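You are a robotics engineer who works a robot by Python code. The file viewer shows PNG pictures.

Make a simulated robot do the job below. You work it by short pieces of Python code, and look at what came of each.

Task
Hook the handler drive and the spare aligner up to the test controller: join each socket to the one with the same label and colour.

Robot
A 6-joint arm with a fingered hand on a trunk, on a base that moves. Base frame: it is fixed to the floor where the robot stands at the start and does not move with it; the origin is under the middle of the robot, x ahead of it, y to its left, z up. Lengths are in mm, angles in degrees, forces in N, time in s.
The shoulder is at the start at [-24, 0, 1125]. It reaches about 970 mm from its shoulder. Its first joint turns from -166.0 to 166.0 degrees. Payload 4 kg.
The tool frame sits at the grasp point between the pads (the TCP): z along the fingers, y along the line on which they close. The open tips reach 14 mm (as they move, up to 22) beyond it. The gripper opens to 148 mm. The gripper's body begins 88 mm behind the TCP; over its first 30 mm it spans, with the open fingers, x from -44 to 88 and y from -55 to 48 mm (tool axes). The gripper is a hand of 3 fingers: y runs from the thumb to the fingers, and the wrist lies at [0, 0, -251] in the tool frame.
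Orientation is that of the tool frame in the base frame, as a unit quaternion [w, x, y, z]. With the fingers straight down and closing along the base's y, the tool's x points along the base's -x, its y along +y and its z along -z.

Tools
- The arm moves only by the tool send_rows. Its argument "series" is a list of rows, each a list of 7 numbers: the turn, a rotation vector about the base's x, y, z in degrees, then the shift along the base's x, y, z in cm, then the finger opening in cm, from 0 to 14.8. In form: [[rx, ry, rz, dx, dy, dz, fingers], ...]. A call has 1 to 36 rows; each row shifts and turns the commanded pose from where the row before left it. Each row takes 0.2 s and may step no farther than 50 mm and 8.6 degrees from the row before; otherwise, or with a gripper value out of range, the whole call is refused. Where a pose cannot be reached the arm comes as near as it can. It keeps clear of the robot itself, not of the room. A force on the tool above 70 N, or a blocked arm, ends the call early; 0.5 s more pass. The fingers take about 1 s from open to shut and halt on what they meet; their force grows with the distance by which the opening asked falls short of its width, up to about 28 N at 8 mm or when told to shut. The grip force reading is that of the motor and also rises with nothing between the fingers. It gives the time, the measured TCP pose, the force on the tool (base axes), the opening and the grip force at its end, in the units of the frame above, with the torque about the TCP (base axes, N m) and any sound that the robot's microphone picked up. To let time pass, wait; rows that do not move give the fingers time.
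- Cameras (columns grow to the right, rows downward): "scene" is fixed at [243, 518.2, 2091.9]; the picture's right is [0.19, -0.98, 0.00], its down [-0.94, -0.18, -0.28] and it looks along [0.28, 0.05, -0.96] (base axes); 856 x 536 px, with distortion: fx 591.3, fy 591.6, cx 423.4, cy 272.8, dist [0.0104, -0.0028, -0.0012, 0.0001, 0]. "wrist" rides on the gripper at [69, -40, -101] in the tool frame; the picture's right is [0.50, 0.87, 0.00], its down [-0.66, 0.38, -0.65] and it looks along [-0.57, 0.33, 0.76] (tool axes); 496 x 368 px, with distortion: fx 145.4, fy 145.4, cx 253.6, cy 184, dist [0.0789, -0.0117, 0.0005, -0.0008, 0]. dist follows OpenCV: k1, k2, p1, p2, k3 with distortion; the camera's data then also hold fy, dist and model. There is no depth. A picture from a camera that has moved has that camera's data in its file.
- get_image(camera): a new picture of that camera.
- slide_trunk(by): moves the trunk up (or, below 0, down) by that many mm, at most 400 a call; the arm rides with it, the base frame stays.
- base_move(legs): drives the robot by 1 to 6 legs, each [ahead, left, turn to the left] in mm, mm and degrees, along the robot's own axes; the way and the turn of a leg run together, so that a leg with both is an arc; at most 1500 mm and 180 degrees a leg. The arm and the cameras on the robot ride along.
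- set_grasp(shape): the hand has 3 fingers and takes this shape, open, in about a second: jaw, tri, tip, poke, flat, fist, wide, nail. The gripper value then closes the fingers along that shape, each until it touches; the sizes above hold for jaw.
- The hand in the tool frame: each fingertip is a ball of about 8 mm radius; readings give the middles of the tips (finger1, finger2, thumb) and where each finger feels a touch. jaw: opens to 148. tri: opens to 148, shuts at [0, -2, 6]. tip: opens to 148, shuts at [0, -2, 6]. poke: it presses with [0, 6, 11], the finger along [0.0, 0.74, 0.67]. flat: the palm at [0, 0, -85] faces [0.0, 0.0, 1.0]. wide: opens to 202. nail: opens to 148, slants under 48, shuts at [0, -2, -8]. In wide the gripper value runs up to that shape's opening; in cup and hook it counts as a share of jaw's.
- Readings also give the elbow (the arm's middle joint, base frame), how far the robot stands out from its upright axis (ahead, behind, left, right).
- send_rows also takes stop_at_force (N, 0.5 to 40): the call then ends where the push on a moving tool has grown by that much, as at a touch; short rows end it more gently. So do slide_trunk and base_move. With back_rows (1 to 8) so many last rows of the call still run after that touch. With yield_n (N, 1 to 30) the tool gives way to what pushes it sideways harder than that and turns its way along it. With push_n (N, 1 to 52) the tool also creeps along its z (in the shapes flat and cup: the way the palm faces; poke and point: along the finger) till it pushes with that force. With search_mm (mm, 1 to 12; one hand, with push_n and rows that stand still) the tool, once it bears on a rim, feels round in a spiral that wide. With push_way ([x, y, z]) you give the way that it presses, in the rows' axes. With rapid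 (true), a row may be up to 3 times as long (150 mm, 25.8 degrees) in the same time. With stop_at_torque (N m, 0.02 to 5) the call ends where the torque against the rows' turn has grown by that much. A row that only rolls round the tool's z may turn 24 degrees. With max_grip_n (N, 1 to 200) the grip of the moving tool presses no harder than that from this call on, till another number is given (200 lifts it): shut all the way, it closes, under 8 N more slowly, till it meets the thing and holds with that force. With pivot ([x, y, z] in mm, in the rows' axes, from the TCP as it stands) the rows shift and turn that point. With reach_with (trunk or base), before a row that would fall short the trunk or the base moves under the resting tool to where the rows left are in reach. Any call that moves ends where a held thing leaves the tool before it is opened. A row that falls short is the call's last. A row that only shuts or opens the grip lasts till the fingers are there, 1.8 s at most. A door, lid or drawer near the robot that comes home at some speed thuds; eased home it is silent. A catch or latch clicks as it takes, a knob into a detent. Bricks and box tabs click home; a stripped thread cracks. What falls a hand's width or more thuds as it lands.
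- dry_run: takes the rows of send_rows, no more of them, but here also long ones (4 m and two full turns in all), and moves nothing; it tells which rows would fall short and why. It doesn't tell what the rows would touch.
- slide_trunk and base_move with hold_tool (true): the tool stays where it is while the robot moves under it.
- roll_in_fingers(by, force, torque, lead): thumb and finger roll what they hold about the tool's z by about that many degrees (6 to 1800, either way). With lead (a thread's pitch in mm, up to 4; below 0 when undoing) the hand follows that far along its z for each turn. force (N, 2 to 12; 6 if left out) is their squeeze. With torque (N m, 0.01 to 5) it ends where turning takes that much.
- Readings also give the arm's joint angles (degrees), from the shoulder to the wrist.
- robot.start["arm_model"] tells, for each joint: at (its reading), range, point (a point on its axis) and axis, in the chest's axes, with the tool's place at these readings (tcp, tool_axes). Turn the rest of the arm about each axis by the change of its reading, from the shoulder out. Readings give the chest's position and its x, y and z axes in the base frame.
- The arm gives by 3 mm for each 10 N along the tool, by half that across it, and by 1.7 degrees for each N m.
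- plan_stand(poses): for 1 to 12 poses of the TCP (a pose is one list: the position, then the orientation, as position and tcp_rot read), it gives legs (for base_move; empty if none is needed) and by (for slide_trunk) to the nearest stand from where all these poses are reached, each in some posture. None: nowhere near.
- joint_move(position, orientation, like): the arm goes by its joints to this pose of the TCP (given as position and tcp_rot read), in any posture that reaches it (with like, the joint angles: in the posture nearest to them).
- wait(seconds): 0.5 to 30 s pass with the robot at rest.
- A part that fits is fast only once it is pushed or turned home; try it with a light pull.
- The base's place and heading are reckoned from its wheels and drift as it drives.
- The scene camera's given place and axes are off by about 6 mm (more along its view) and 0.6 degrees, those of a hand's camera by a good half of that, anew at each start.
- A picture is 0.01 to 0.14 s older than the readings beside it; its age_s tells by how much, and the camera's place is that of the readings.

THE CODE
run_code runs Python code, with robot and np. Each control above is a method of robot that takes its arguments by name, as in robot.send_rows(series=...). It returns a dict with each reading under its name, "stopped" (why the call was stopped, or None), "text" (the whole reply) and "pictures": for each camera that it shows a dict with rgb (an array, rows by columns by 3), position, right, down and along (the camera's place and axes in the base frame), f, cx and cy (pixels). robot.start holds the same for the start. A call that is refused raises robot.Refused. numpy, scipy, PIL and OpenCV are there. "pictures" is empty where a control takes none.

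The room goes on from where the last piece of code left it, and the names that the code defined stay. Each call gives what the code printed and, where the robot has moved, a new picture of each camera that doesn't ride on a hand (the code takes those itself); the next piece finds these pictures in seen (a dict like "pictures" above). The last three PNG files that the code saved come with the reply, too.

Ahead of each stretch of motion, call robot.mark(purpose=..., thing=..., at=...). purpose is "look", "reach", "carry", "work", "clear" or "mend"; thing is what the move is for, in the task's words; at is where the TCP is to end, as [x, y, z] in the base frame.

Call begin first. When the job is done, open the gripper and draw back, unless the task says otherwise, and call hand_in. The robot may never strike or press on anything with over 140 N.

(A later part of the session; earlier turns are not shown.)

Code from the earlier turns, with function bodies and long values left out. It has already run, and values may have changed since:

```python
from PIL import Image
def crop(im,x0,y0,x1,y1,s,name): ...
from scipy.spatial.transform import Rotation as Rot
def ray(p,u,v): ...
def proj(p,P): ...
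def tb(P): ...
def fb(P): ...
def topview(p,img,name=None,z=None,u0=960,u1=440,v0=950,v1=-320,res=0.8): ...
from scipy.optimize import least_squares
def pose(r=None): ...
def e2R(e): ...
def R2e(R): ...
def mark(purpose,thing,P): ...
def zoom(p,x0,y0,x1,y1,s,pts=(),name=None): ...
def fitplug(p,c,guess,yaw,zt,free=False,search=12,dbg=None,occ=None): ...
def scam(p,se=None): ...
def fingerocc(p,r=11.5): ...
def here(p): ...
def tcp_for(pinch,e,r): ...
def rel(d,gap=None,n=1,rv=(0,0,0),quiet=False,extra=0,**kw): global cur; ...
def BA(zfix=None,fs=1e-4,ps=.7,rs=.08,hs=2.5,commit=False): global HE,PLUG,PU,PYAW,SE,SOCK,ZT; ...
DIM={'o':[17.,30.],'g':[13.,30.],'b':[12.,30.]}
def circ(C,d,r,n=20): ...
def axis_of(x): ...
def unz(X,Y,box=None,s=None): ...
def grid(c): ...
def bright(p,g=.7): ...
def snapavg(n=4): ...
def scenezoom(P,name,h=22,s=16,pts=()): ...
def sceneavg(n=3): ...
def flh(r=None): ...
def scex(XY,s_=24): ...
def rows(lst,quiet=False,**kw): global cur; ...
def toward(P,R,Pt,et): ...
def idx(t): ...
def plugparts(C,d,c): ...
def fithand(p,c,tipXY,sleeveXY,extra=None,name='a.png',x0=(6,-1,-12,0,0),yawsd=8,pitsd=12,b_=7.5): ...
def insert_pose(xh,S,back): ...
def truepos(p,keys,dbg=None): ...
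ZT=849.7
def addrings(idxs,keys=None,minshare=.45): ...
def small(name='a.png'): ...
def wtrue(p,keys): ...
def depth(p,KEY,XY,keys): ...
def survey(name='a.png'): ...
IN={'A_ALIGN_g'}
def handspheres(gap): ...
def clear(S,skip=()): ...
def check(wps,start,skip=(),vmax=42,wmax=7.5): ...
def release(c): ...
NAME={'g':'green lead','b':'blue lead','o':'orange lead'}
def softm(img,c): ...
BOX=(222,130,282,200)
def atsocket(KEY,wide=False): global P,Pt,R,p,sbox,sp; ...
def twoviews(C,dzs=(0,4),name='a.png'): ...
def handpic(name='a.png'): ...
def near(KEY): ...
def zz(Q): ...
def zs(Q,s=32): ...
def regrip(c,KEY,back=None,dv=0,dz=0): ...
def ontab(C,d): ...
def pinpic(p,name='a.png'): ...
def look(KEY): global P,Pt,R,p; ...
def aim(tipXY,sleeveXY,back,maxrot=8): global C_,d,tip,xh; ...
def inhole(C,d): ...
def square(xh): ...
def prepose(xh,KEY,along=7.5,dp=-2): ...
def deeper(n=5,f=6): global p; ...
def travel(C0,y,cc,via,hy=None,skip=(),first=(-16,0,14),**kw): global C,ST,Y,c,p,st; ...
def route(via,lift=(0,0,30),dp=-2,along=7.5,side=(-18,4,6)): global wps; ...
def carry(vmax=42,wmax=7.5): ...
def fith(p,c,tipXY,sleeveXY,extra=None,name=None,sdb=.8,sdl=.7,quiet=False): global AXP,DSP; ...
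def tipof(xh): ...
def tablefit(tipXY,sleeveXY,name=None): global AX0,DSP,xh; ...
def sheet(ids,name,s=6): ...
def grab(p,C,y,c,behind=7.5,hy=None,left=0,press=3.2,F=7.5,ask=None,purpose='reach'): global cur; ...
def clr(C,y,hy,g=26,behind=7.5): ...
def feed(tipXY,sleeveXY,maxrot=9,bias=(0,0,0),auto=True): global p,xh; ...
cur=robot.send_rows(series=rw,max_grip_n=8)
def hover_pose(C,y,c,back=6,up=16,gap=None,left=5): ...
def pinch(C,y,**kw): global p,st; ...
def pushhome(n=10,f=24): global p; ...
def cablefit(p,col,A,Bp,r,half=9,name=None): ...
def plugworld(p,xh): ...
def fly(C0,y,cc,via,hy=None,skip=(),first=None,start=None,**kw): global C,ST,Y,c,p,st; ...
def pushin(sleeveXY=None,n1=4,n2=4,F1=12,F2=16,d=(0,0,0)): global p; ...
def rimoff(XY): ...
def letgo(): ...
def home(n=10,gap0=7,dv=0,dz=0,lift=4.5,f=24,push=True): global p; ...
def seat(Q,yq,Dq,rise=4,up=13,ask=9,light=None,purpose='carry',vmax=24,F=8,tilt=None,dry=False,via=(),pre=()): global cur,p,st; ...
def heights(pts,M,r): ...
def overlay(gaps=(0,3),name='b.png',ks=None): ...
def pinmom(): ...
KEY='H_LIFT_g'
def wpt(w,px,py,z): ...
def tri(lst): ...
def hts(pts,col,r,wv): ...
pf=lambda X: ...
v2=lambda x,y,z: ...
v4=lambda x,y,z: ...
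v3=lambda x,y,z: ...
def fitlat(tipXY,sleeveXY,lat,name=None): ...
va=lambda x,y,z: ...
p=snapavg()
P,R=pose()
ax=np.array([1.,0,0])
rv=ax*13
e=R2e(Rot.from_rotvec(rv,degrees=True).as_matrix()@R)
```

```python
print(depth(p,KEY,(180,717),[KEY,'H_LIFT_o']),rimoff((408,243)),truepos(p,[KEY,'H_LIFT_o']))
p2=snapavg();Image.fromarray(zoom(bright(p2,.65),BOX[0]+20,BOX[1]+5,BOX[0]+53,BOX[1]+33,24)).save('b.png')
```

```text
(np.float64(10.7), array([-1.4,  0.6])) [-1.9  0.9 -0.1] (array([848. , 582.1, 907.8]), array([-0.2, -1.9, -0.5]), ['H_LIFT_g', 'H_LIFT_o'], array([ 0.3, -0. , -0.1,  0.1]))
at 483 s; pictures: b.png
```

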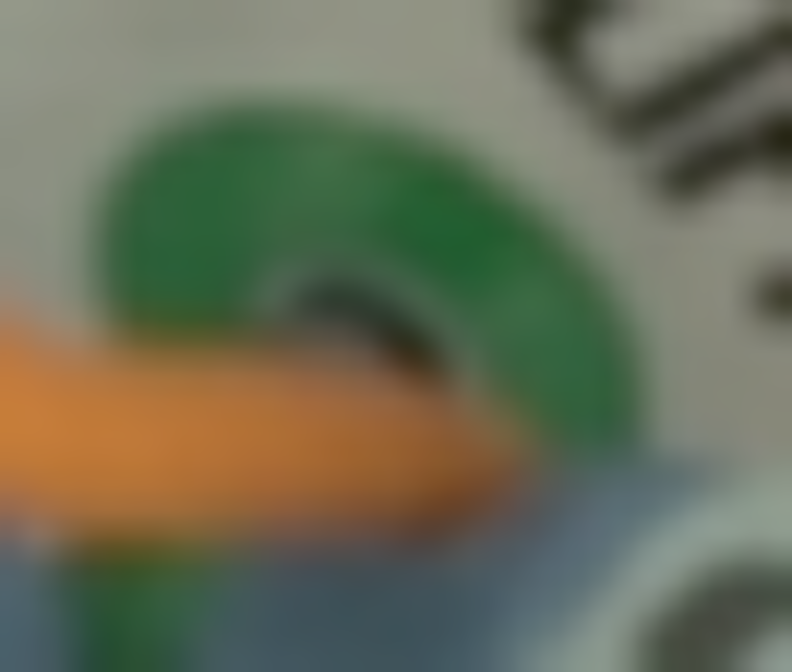

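```python
g=9.5;rows([([-1.8,0,.6],g),([0,-.2,1.3],g),([2,0,0],g),([2,0,0],g)]);p=handpic()
```

```text
t 484.2 P [851.5 584.7 909.5] F [-2.5 -0.7 -0.4] T [0.01, 0.0, 0.0] gap 9.2 gf 0.0 stop None 
  tips [[6.9, 4.6, 5.1], [-12.1, 8.1, 6.5], [-0.2, -13.8, 6.3]] q [-33.0, 46.8, 0.0, 99.0, 44.9, -40.7, 49.6] {'touch': [None, [-9.5, 5.0, 5.3], [-3.3, -8.0, 6.2]], "joints allow a turn about the tool's z of": [120.0, -220.0]}
tips flh [array([ 9.1, -0.5,  3.5]), array([  1.3, -13.1,  -9. ]), array([ 0.8, 11.9, -9.4])] touch [None, array([ 0.8, -9.1, -7.8]), array([ 0.8,  5.3, -9.2])]
at 484 s; pictures: scene, a.png
```

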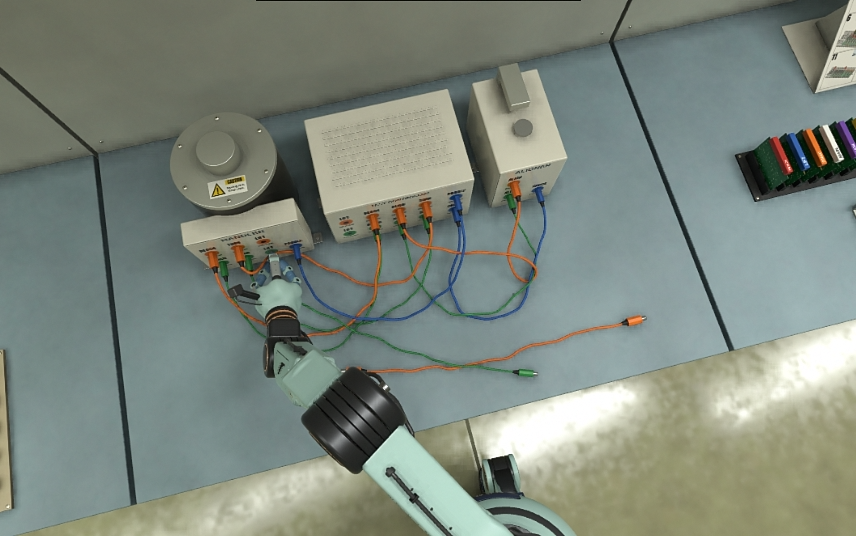

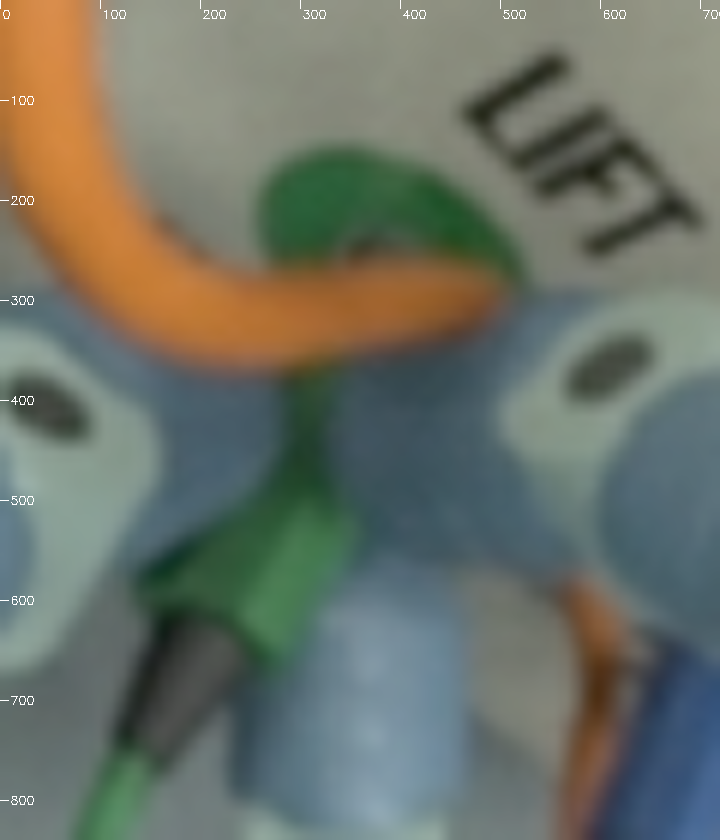

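```python
print(depth(p,KEY,(135,762),[KEY,'H_LIFT_o']),truepos(p,[KEY,'H_LIFT_o']),truepos(p,['H_LIFT_o']))
overlay(gaps=(8,10.5),ks=['H_LIFT_o'])
p2=snapavg();Image.fromarray(zoom(bright(p2,.65),BOX[0]+16,BOX[1]+8,BOX[0]+49,BOX[1]+33,24)).save('w.png')
```

```text
(np.float64(11.5), array([-0.8,  0.4])) (array([851.1, 582.3, 910.3]), array([-0.4, -1.8,  0. ]), ['H_LIFT_g', 'H_LIFT_o'], array([ 0.4,  0.4, -0.1, -0. ])) (array([850.8, 582.5, 910.4]), array([-0.7, -1.6,  0.2]), ['H_LIFT_o'], array([0. , 0.1]))
at 484 s; pictures: b.png, w.png
```

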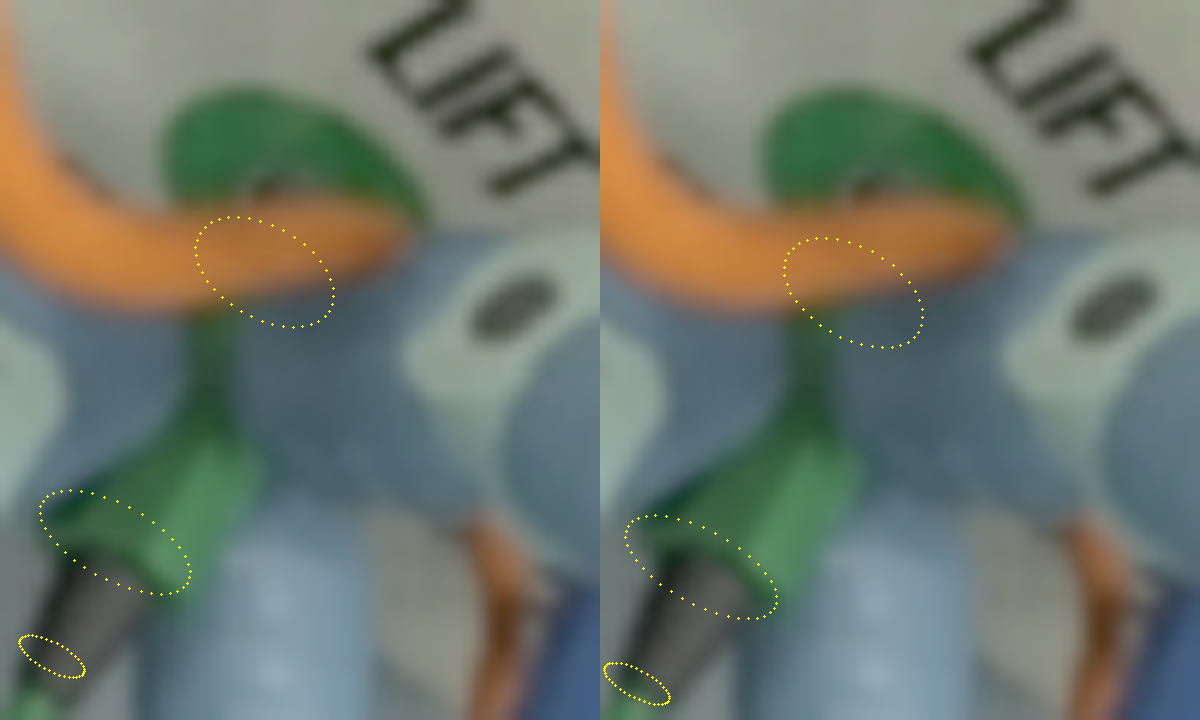

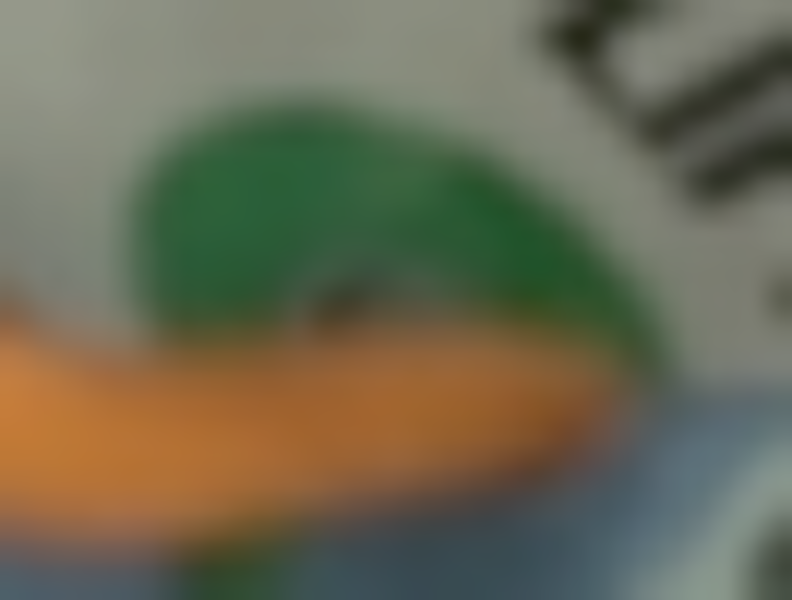

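```python
rows([([-1.6,.4,-.4],g),([0,.7,-.9],g)]);p=handpic();print(truepos(p,[KEY,'H_LIFT_o']),truepos(p,['H_LIFT_o']))
p2=snapavg();Image.fromarray(zoom(bright(p2,.65),BOX[0]+16,BOX[1]+8,BOX[0]+49,BOX[1]+33,24)).save('w.png')
```

```text
t 484.8 P [850.4 585.5 909.3] F [-0.4 -0.1 -0.1] T [-0.02, -0.0, 0.0] gap 9.2 gf 0.4 stop None 
  tips [[6.9, 4.6, 5.1], [-12.1, 8.1, 6.5], [-0.2, -13.8, 6.3]] q [-33.2, 47.0, 0.0, 99.0, 44.9, -41.0, 49.8] {'touch': [None, [-9.6, 5.4, 6.3], [-3.0, -7.5, 7.0]], "joints allow a turn about the tool's z of": [120.0, -220.0]}
tips flh [array([ 9.1, -0.5,  3.5]), array([  1.3, -13.1,  -9. ]), array([ 0.8, 11.9, -9.4])] touch [None, array([ 1.7, -9.5, -8.3]), array([ 1.8,  5. , -9.3])]
(array([850.2, 583.1, 908.4]), array([-1. , -1.7, -0.2]), ['H_LIFT_g', 'H_LIFT_o'], array([-0.1, -0. ,  0.1,  0.1])) (array([850.2, 583.1, 908.4]), array([-0.9, -1.7, -0.2]), ['H_LIFT_o'], array([0. , 0.1]))
at 485 s; pictures: scene, a.png, w.png
```

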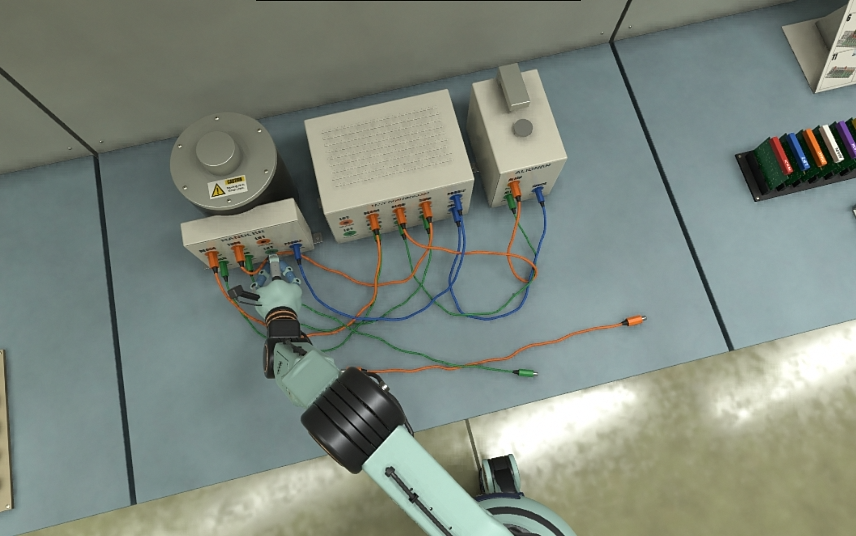

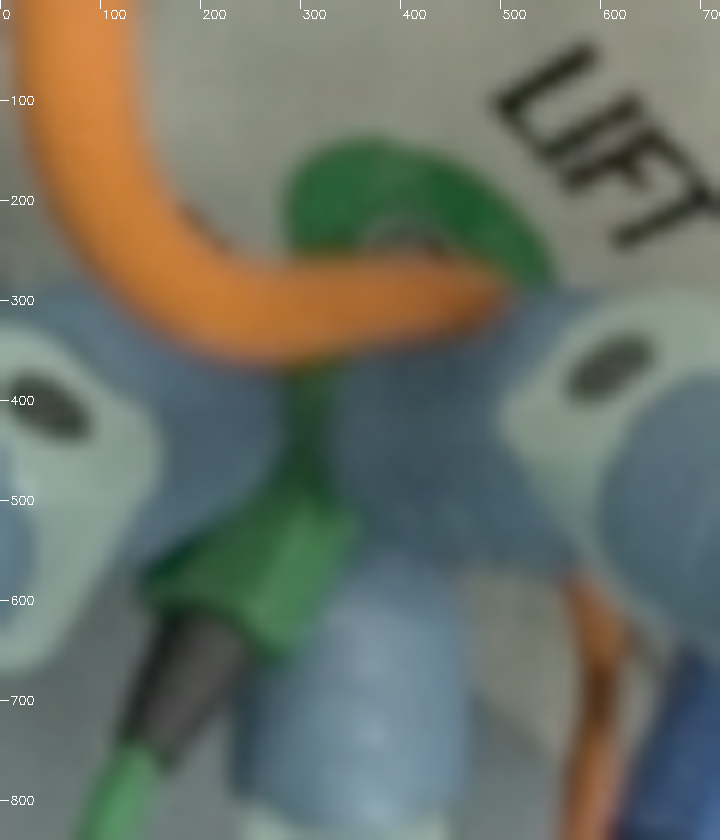

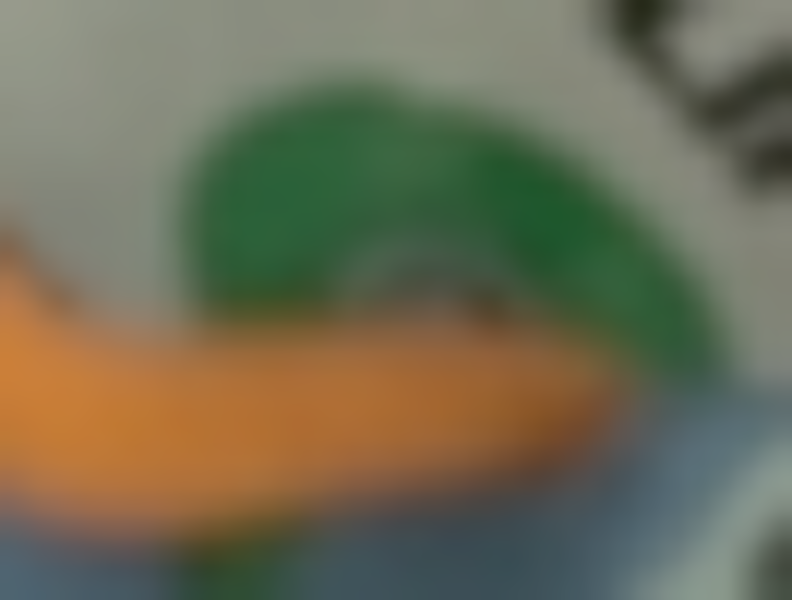

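```python
rows([([1.7,-.1,.1],g),([1.7,0,0],g)]);p=handpic();print(truepos(p,[KEY,'H_LIFT_o']))
```

```text
t 485.7 P [853.5 585.4 908.8] F [-0.8  0.   0.6] T [0.03, 0.01, 0.0] gap 9.2 gf 1.1 stop None 
  tips [[6.9, 4.6, 5.1], [-12.1, 8.1, 6.5], [-0.2, -13.8, 6.3]] q [-33.0, 47.3, 0.0, 98.3, 45.0, -40.6, 49.4] {'touch': [None, [-10.6, 4.0, 6.0], [-2.6, -7.2, 7.4]], "joints allow a turn about the tool's z of": [120.0, -220.0]}
tips flh [array([ 9.1, -0.5,  3.5]), array([  1.3, -13.1,  -9. ]), array([ 0.8, 11.9, -9.4])] touch [None, array([ 0.5, -8.8, -9.3]), array([ 2.4,  4.9, -9.1])]
(array([853.1, 583.4, 908.4]), array([ 0.6, -2.2, -0. ]), ['H_LIFT_g', 'H_LIFT_o'], array([ 1. ,  0.6, -0.2, -0.1]))
at 486 s; pictures: scene, a.png
```

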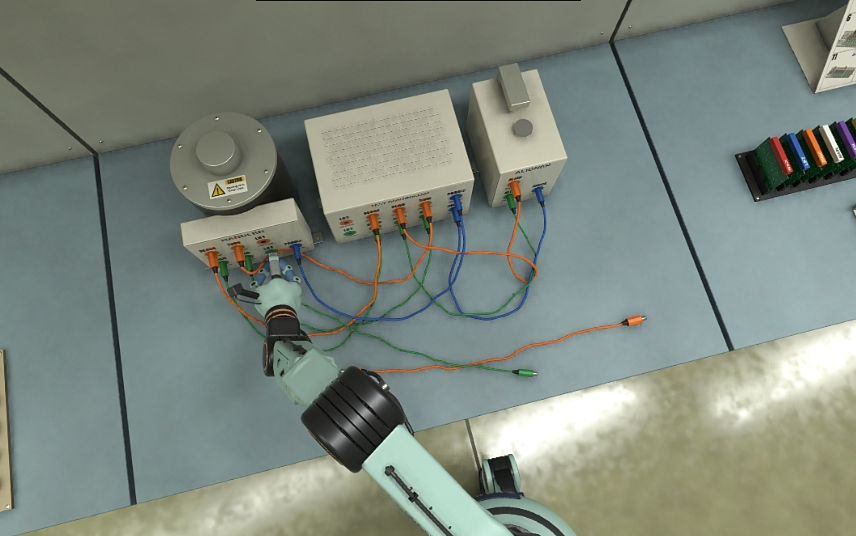

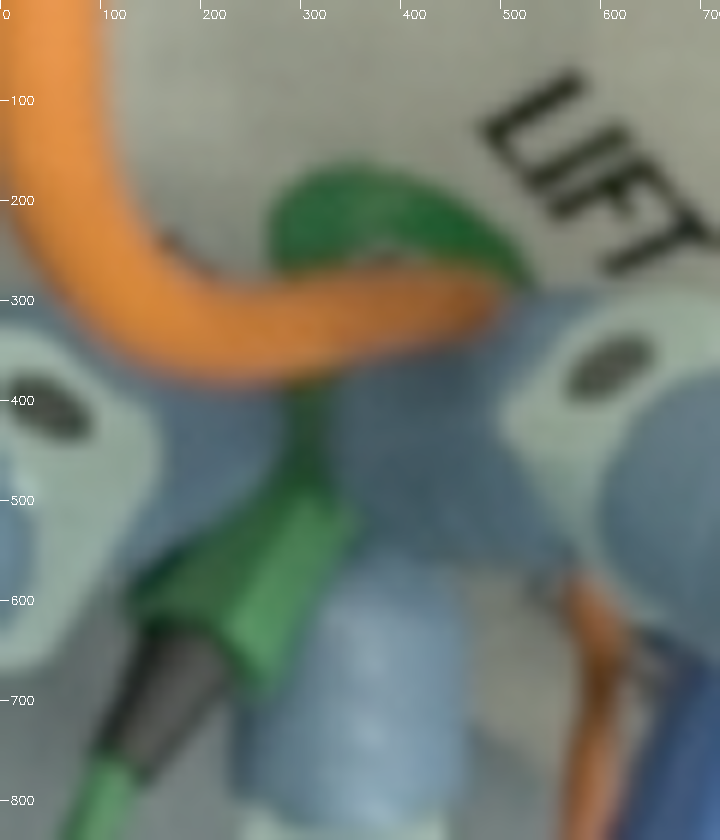

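```python
rows([([.5,0,0],4),([1.5,0,0],4),([1.5,0,0],4)],max_grip_n=9);p=handpic();print(truepos(p,['H_LIFT_o']))
```

```text
t 486.8 P [856.6 585.5 909. ] F [-3.   0.3  1. ] T [-0.0, -0.03, 0.01] gap 7.4 gf 9.0 stop None 
  tips [[3.7, 1.8, 3.4], [-10.3, 7.4, 6.3], [-0.5, -12.2, 6.0]] q [-32.8, 47.4, 0.0, 97.9, 45.0, -40.4, 49.3] {'touch': [[2.6, 0.7, 10.3], [-10.1, 3.2, 10.6], [-2.1, -7.2, 5.7]], "joints allow a turn about the tool's z of": [120.0, -220.0]}
tips flh [array([5.2, 0.3, 1.2]), array([  1.9, -11.6,  -8. ]), array([ 0.9, 10.3, -8.8])] touch [array([ 9.8,  0.7, -4.1]), array([  4.2,  -7.8, -12.1]), array([ 1.3,  5.2, -7.8])]
(array([855.3, 583.1, 908.9]), array([-0.4, -1.4,  0.5]), ['H_LIFT_o'], array([0.1, 0.1]))
at 487 s; pictures: scene, a.png
```

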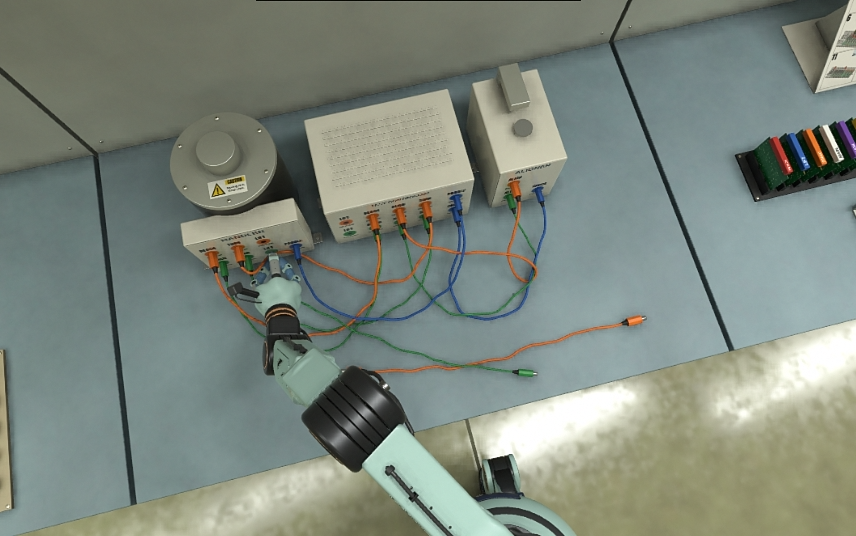

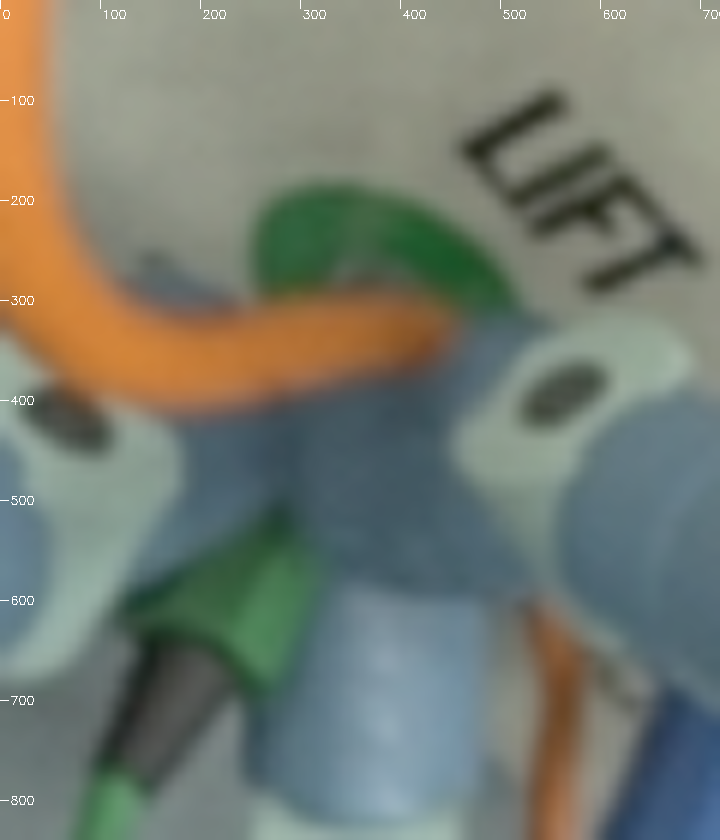

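```python
print(depth(p,KEY,(122,779),['H_LIFT_o']));overlay(gaps=(7,10),ks=['H_LIFT_o'])
```

```text
(np.float64(9.3), array([ 0.5, -0.2]))
at 487 s; pictures: b.png
```

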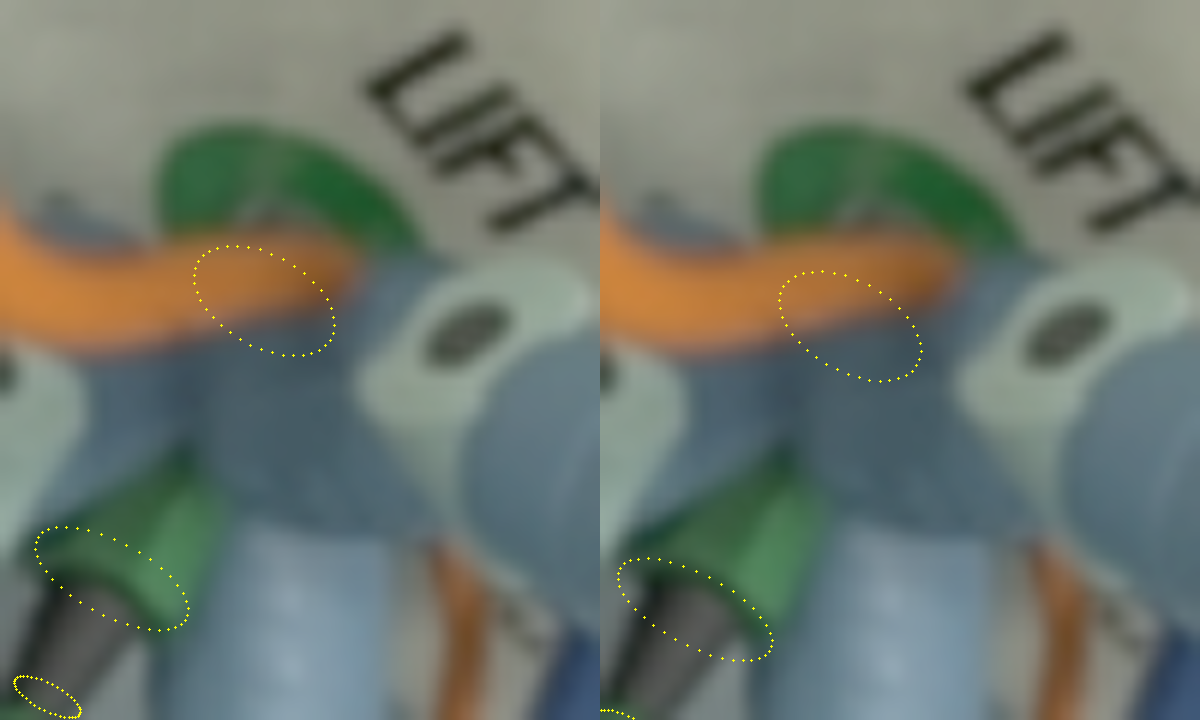

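```python
rows([([1.8,0,0],3)]*3,max_grip_n=11);p=handpic();print(truepos(p,['H_LIFT_o']))
if cur.get('heard')=='snap': IN.add(KEY)
```

```text
t 487.7 P [860.9 585.4 908.4] F [-5.5 -1.3  0.5] T [-0.03, 0.07, 0.01] gap 6.8 gf 10.9 stop None 
  tips [[1.5, 0.8, 1.7], [-8.2, 8.1, 6.7], [-0.4, -8.4, 3.1]] q [-32.5, 47.8, 0.0, 96.9, 45.4, -39.8, 48.6] {'touch': [None, [-7.3, 3.6, 11.3], None], "joints allow a turn about the tool's z of": [120.0, -220.0]}
tips flh [array([2.4, 0.1, 0.3]), array([  3.5, -11.1,  -6.5]), array([-0.3,  7.1, -5.5])] touch [None, array([  6.3,  -6.8, -10.4]), None]
(array([860. , 582.9, 908.5]), array([-1.1, -1.8, -0.2]), ['H_LIFT_o'], array([0. , 0.1]))
at 488 s; pictures: scene, a.png
```

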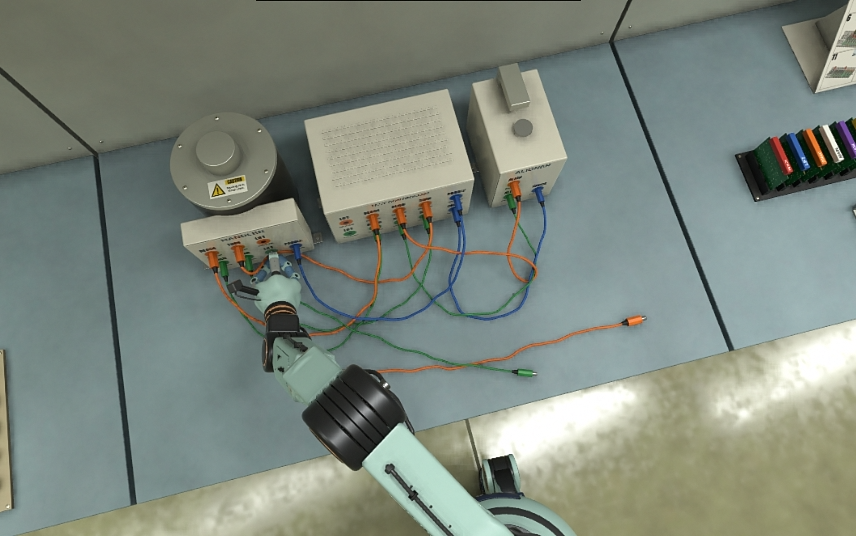

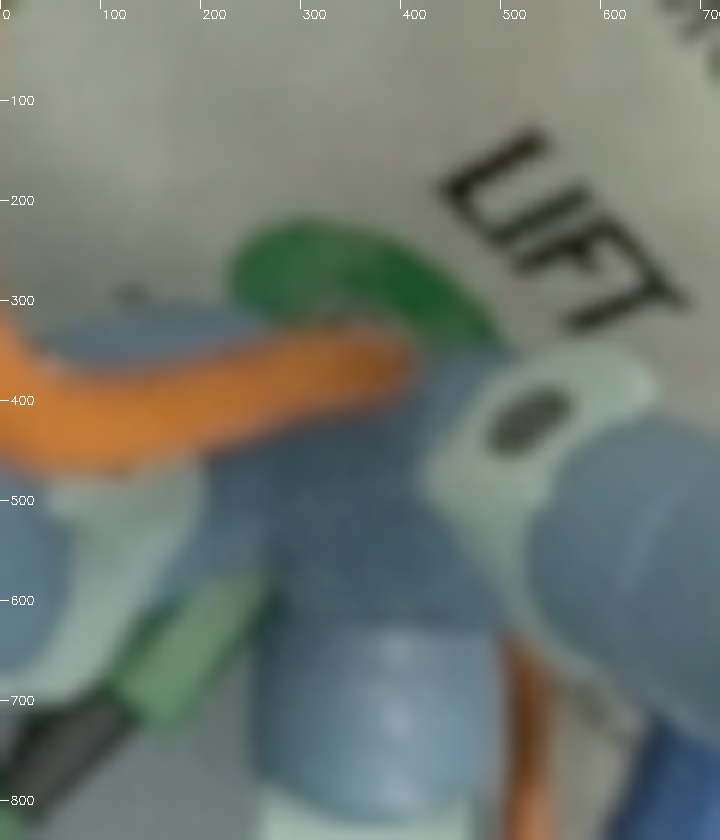

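```python
p=snapavg();crop(p['rgb'],170,110,330,270,6,'w.png');sc=sceneavg()
wt=wtrue(p,['H_LIFT_o']);S=SOCK[KEY]
def rayb(w_,XY): 
    o,d=ray(w_,*unz(*XY));return tb(o),tb(d)/np.linalg.norm(d)
for nm,XY,L in (('rear',(128,708),30),('sleeve end',(12,815),41)):
    o,d=rayb(wt,XY)
    for z in (0,-5,-10,-15,-20,-25,-30):
        X=o+d*(S[2]+z-o[2])/d[2];print(nm,z,(X-S).round(1),round(np.linalg.norm(X-S)-L,1))
topview(sc,sc['rgb'],'s.png',z=ZT+45,u0=900,u1=760,v0=680,v1=500,res=.2);
```

```text
rear 0 [-41.    2.9   0. ] 11.1
rear -5 [-38.8   0.9  -5. ] 9.1
rear -10 [-36.6  -1.2 -10. ] 7.9
rear -15 [-34.3  -3.2 -15. ] 7.6
rear -20 [-32.1  -5.2 -20. ] 8.2
rear -25 [-29.9  -7.2 -25. ] 9.6
rear -30 [-27.6  -9.2 -30. ] 11.8
sleeve end 0 [-52.8   6.4   0. ] 12.2
sleeve end -5 [-51.1   4.6  -5. ] 10.5
sleeve end -10 [-49.4   2.8 -10. ] 9.5
sleeve end -15 [-47.7   0.9 -15. ] 9.0
sleeve end -20 [-46.   -0.9 -20. ] 9.1
sleeve end -25 [-44.3  -2.8 -25. ] 9.9
sleeve end -30 [-42.5  -4.6 -30. ] 11.3
at 488 s; pictures: w.png, s.png
```

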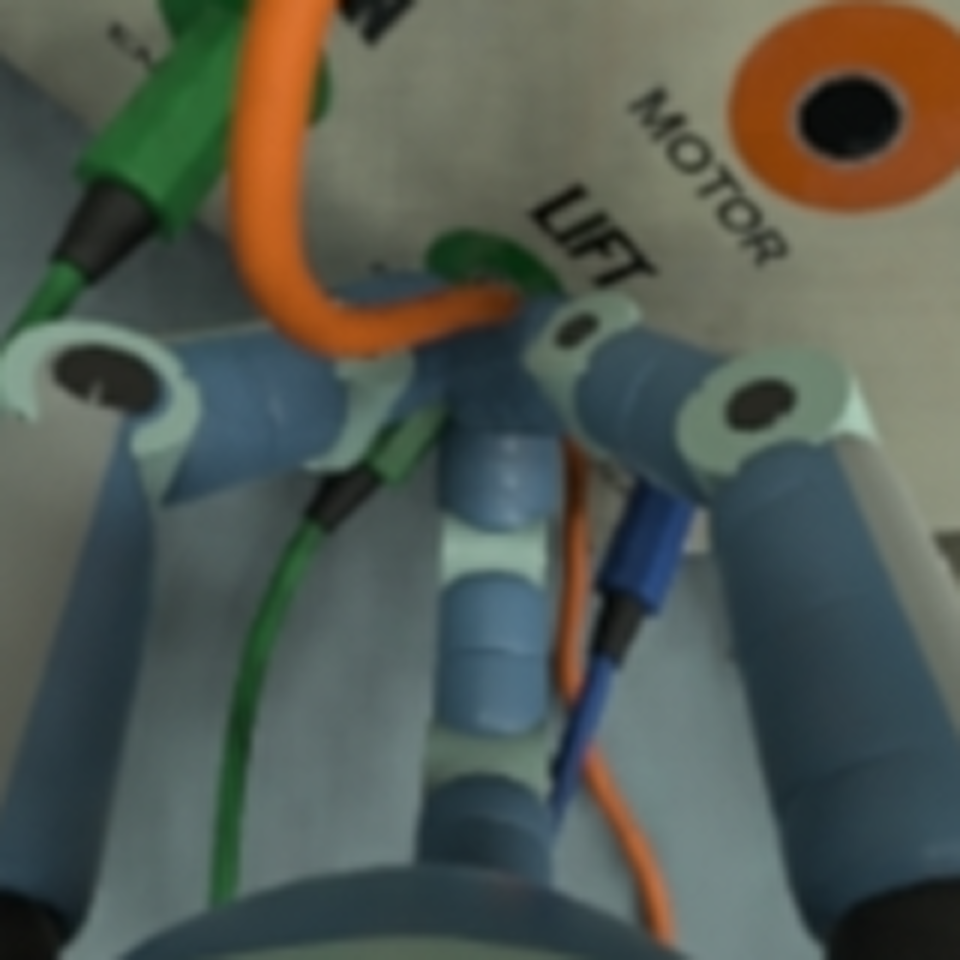

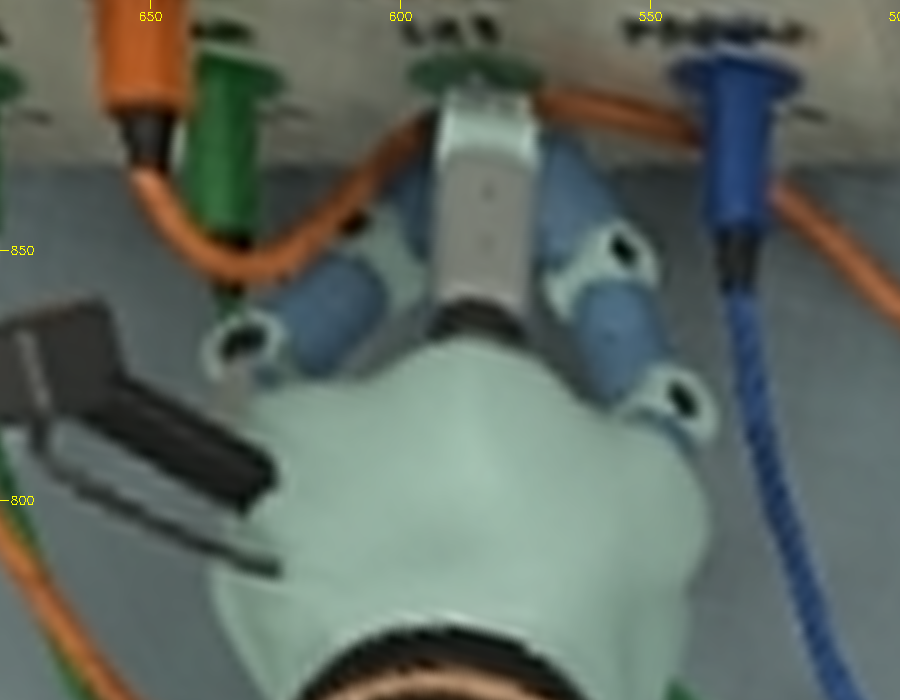

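```python
P,R=pose();e=R2e(R);print(P,e)
def clk(Pq,e,g=7):
    c_,r_=handspheres(g);W=np.array(Pq)+c_@e2R(e).T;out=[]
    for k in IN:
        Q=np.c_[np.clip(W[:,0],842,884),np.tile(SOCK[k][1:],(len(W),1))];d=np.linalg.norm(W-Q,axis=1)-r_-DIM[k[-1]][0]/2;i=d.argmin()
        if d[i]<14: out.append((k,int(i),round(d[i])))
    return out,'panel',round((883.3-W[:,0]-r_)[W[:,2]-r_<1035].min()),'table',round((W[:,2]-r_-ZT).min())
for z in (908,900,890,882,876): print(z,clk([P[0]-1,P[1]-2,z],e))
c_,r_=handspheres(7);print((P+c_@R.T)[[-2,-1]])
```

```text
[860.9 585.4 908.4] [-3.8 60.  13.4]
908 ([('H_PADDLE_b', 8, 11), ('H_TURN_g', 14, 7)], 'panel', 4, 'table', 35)
900 ([('H_PADDLE_b', 8, 13), ('H_TURN_g', 14, 4)], 'panel', 4, 'table', 27)
890 ([('H_TURN_g', 14, 5)], 'panel', 4, 'table', 17)
882 ([('H_TURN_g', 15, 8)], 'panel', 4, 'table', 9)
876 ([('H_TURN_g', 15, 11)], 'panel', 4, 'table', 3)
[[ 788.   640.5 1018.8]
 [ 764.2  626.1 1017.5]]
at 488 s; pictures: none, as the robot has not moved
```

```python
mark('mend',NAME['g'],P+[-1,-1,-24])
rows([([-.6,0,-4],3),([0,-.5,-7],3),([0,-.5,-7],3),([0,0,-6],3)],max_grip_n=11);p=snapavg();crop(p['rgb'],170,110,330,270,6,'w.png')
```

```text
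t 489.1 P [857.2 584.  886.4] F [-7.1  0.1  4. ] T [0.02, 0.0, 0.01] gap 6.8 gf 5.0 stop None 
  tips [[1.4, 0.8, 1.5], [-7.2, 6.6, 4.5], [0.1, -10.2, 4.7]] q [-32.3, 50.3, 0.0, 96.5, 43.1, -41.3, 51.2] {'touch': [[0.2, -1.0, 8.3], None, None], "joints allow a turn about the tool's z of": [120.0, -220.0]}
tips flh [array([2.2, 0. , 0.4]), array([ 1.8, -9.3, -5.1]), array([ 0.7,  8.9, -6.8])] touch [array([ 6.4,  1. , -5.3]), None, None]
at 490 s; pictures: scene, w.png
```

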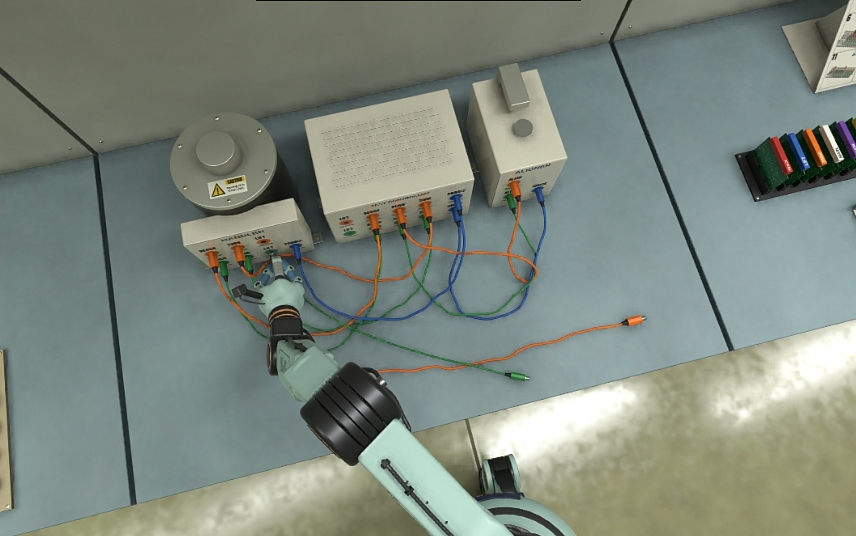

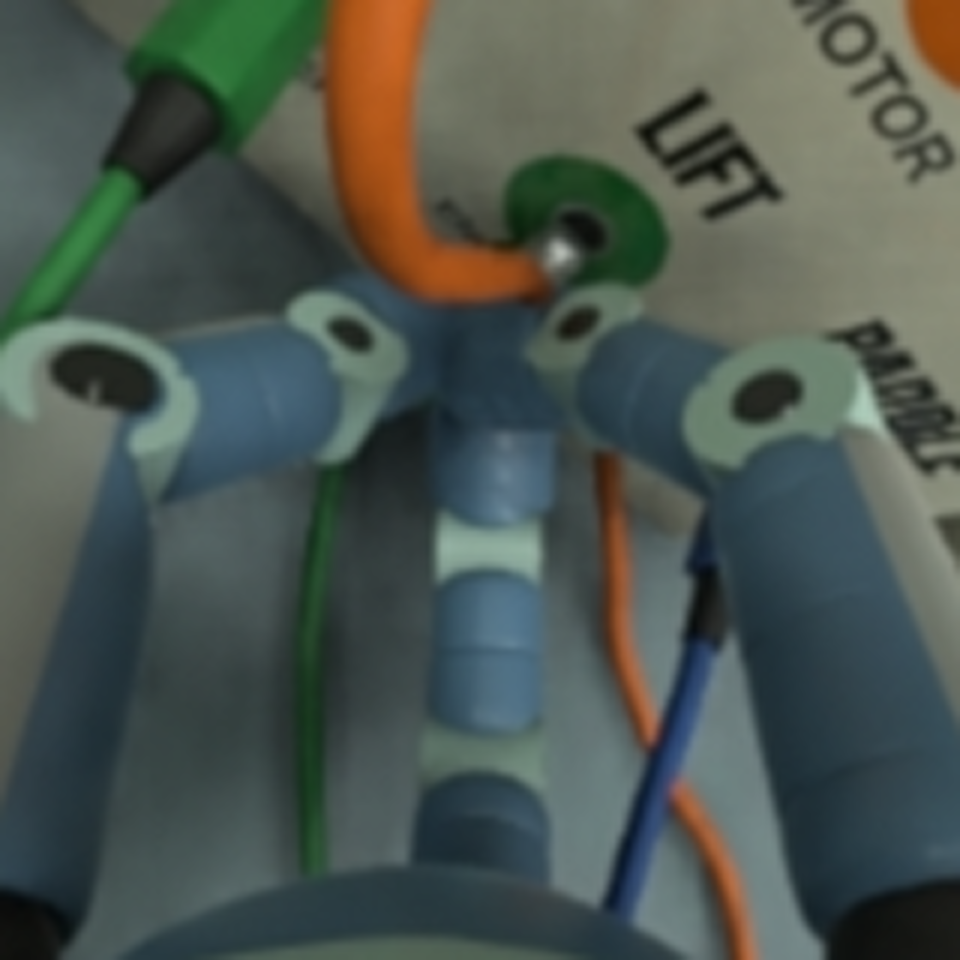

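```python
rows([([-4,0,1],8),([-12,0,2],16),([-14,0,2],24),([-8,0,1],26)]);p=snapavg();crop(p['rgb'],170,80,330,240,6,'w.png')
```

```text
t 490.8 P [822.  583.8 890.8] F [ 0.2 -0.7 -0.8] T [-0.02, 0.03, -0.02] gap 28.2 gf 0.1 stop None 
  tips [[23.0, 13.9, 6.7], [-17.5, 10.1, 5.8], [-0.1, -20.9, 5.5]] q [-34.5, 47.6, 0.0, 103.3, 42.9, -45.1, 54.1] {"joints allow a turn about the tool's z of": [120.0, -220.0]}
tips flh [array([21.5, -0.5, 17.4]), array([ -1.4, -17.5, -11.6]), array([ -1.9,  18. , -11.7])] touch []
at 491 s; pictures: scene, w.png
```

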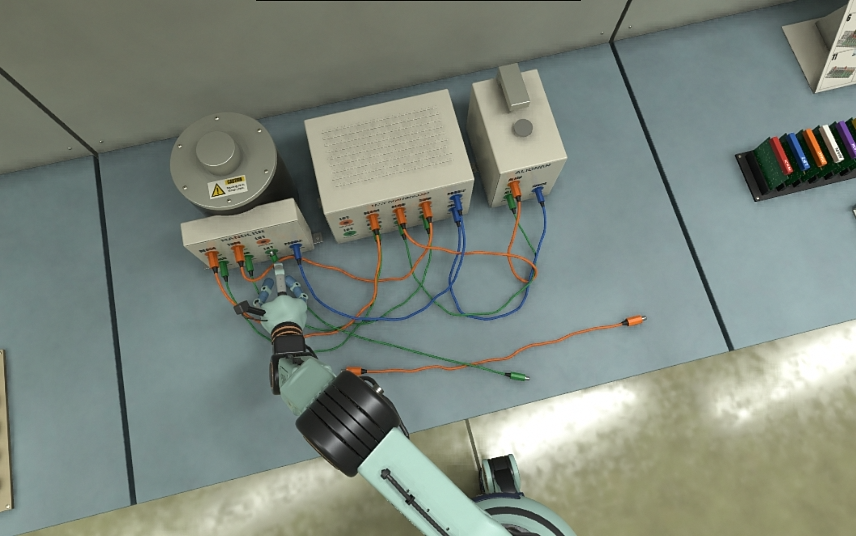

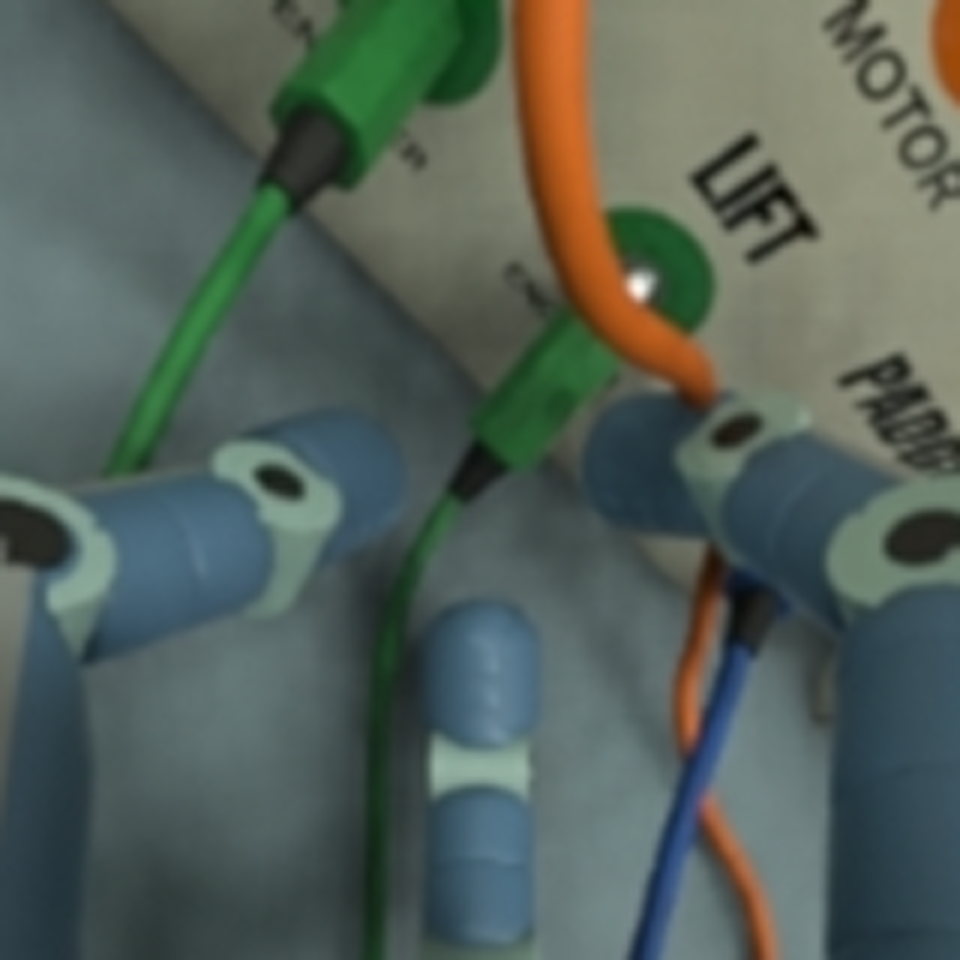

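```python
wt=wtrue(p,['H_LIFT_o']);print(truepos(p,['H_LIFT_o']));w6=wt
pk=lambda x,y:(170+x/6-.5,80+y/6-.5)
def solve(picks):
    def f(x):
        N=x[:3];d=np.array([np.cos(np.radians(x[4]))*np.cos(np.radians(x[3])),np.cos(np.radians(x[4]))*np.sin(np.radians(x[3])),np.sin(np.radians(x[4]))])
        o=[proj(wt,fb((N-L*d)[None]))[0]-np.array(pk(*XY)) for L,XY in picks]
        return np.r_[np.concatenate(o),(N[0]-(S[0]-.5))/1.5,(N[1:]-S[1:])/3]
    s=least_squares(f,np.r_[S,0,40]);return s.x,s.fun
x,r=solve([(1,(645,280)),(39.8,(497,446)),(50.8,(458,497))]);print((x[:3]-S).round(1),x[3:].round(1),r.round(2))
N=x[:3];dp_=np.array([np.cos(np.radians(x[4]))*np.cos(np.radians(x[3])),np.cos(np.radians(x[4]))*np.sin(np.radians(x[3])),np.sin(np.radians(x[4]))])
def ringpts(Cc,d,r):
    a=np.cross(d,[0,0,1]);a/=np.linalg.norm(a);b=np.cross(d,a);th=np.linspace(0,2*np.pi,30);return Cc+r*np.outer(np.cos(th),a)+r*np.outer(np.sin(th),b)
pts=np.vstack([ringpts(N-L*dp_,dp_,r_) for L,r_ in ((1,3.4),(9.8,6.5),(39.8,6.5),(50.8,2.5))])
Image.fromarray(zoom(bright(p,.7),225,105,305,185,11,proj(wt,fb(pts)))).save('b.png')
sc=sceneavg();q=proj(sc,fb(pts));x0,y0=(q.mean(0)-22).astype(int);Image.fromarray(zoom(sc,x0,y0,x0+44,y0+44,18,q)).save('s.png');print(N-39.8*dp_,N-50.8*dp_)
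```

```text
(array([823. , 581.6, 890.7]), array([-0.3, -1.5,  0.9]), ['H_LIFT_o'], array([0.1, 0. ]))
[0.  0.1 2.3] [ 7.3 49. ] [-0.1 -0.  -0.2  0.8  0.  -0.5  0.4  0.   0.8]
[857.1 580.8 870.9] [850.  579.9 862.6]
at 491 s; pictures: b.png, s.png
```

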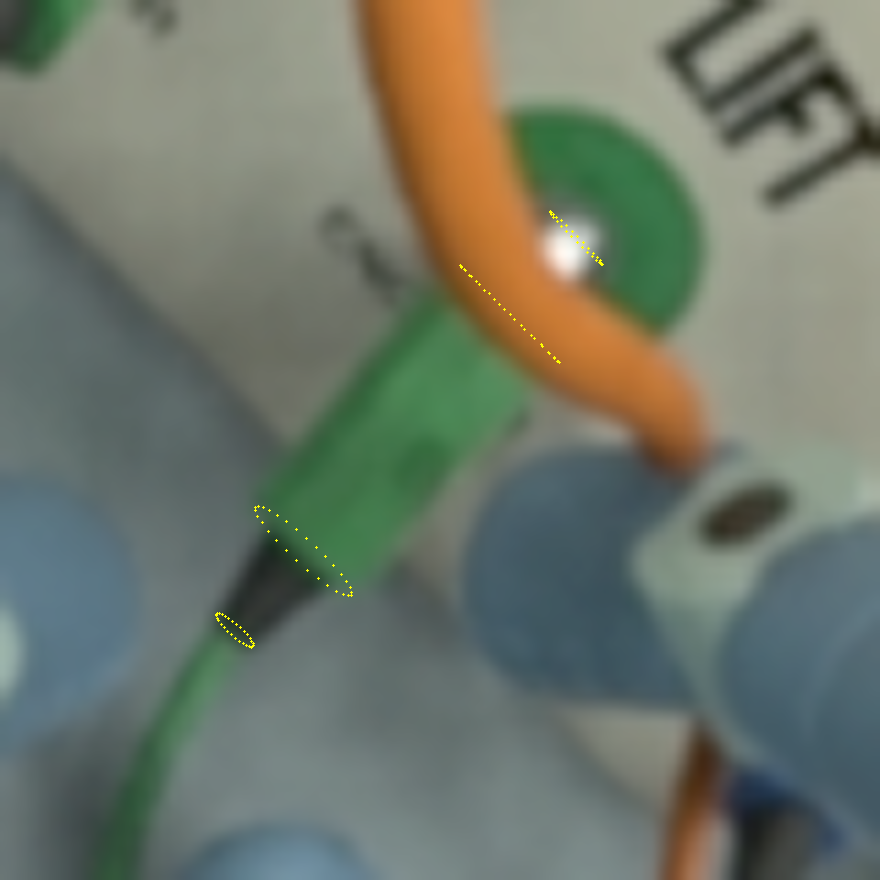

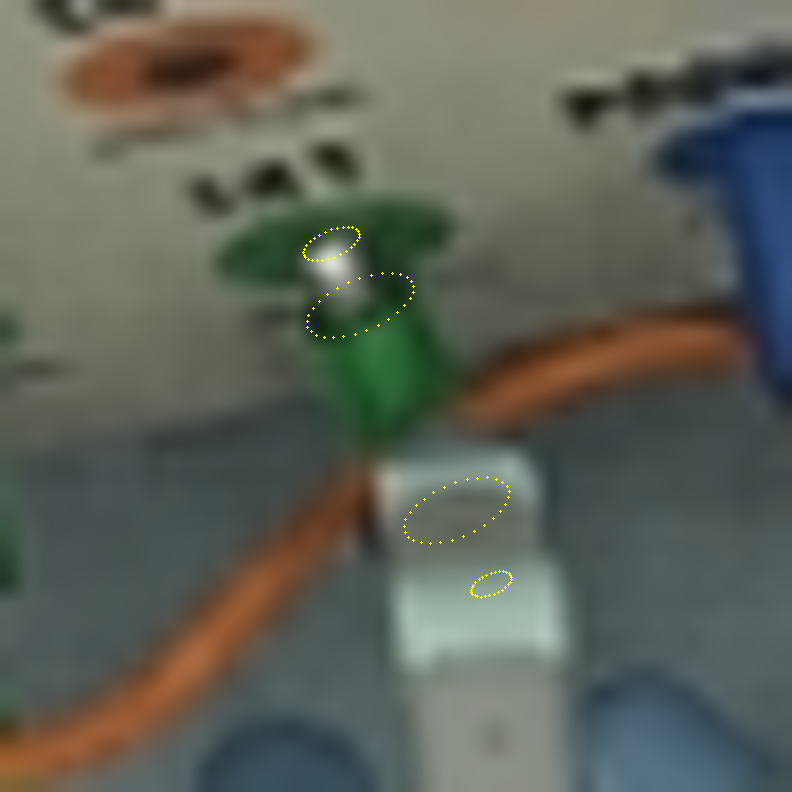

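```python
sc=survey('s.png')
C0,y0,_,rms=fitplug(sc,'g',(513,165),-115,ZT,search=18);print(C0,y0,rms)
print(cablefit(sc,'o',(556,160),(568,0),2.7,half=12).round(1)[::2].tolist())
```

```text
[511.5 148.2 856.2] -114.4333374901296 0.12983052990351152
[[553.2, 159.8, 6.1], [554.3, 149.8, 6.1], [557.7, 140.1, 6.3], [561.5, 130.3, 6.2], [563.8, 120.5, 6.3], [565.4, 110.6, 6.1], [566.5, 100.6, 6.1], [565.7, 90.5, 6.7], [564.2, 80.4, 6.3], [563.7, 70.3, 5.9], [563.1, 60.3, 6.0], [562.5, 50.2, 5.8], [563.0, 40.2, 5.9], [564.7, 30.3, 6.0], [566.8, 20.4, 6.0], [568.4, 10.5, 5.7], [568.7, 0.5, 5.8]]
at 491 s; pictures: s.png
```

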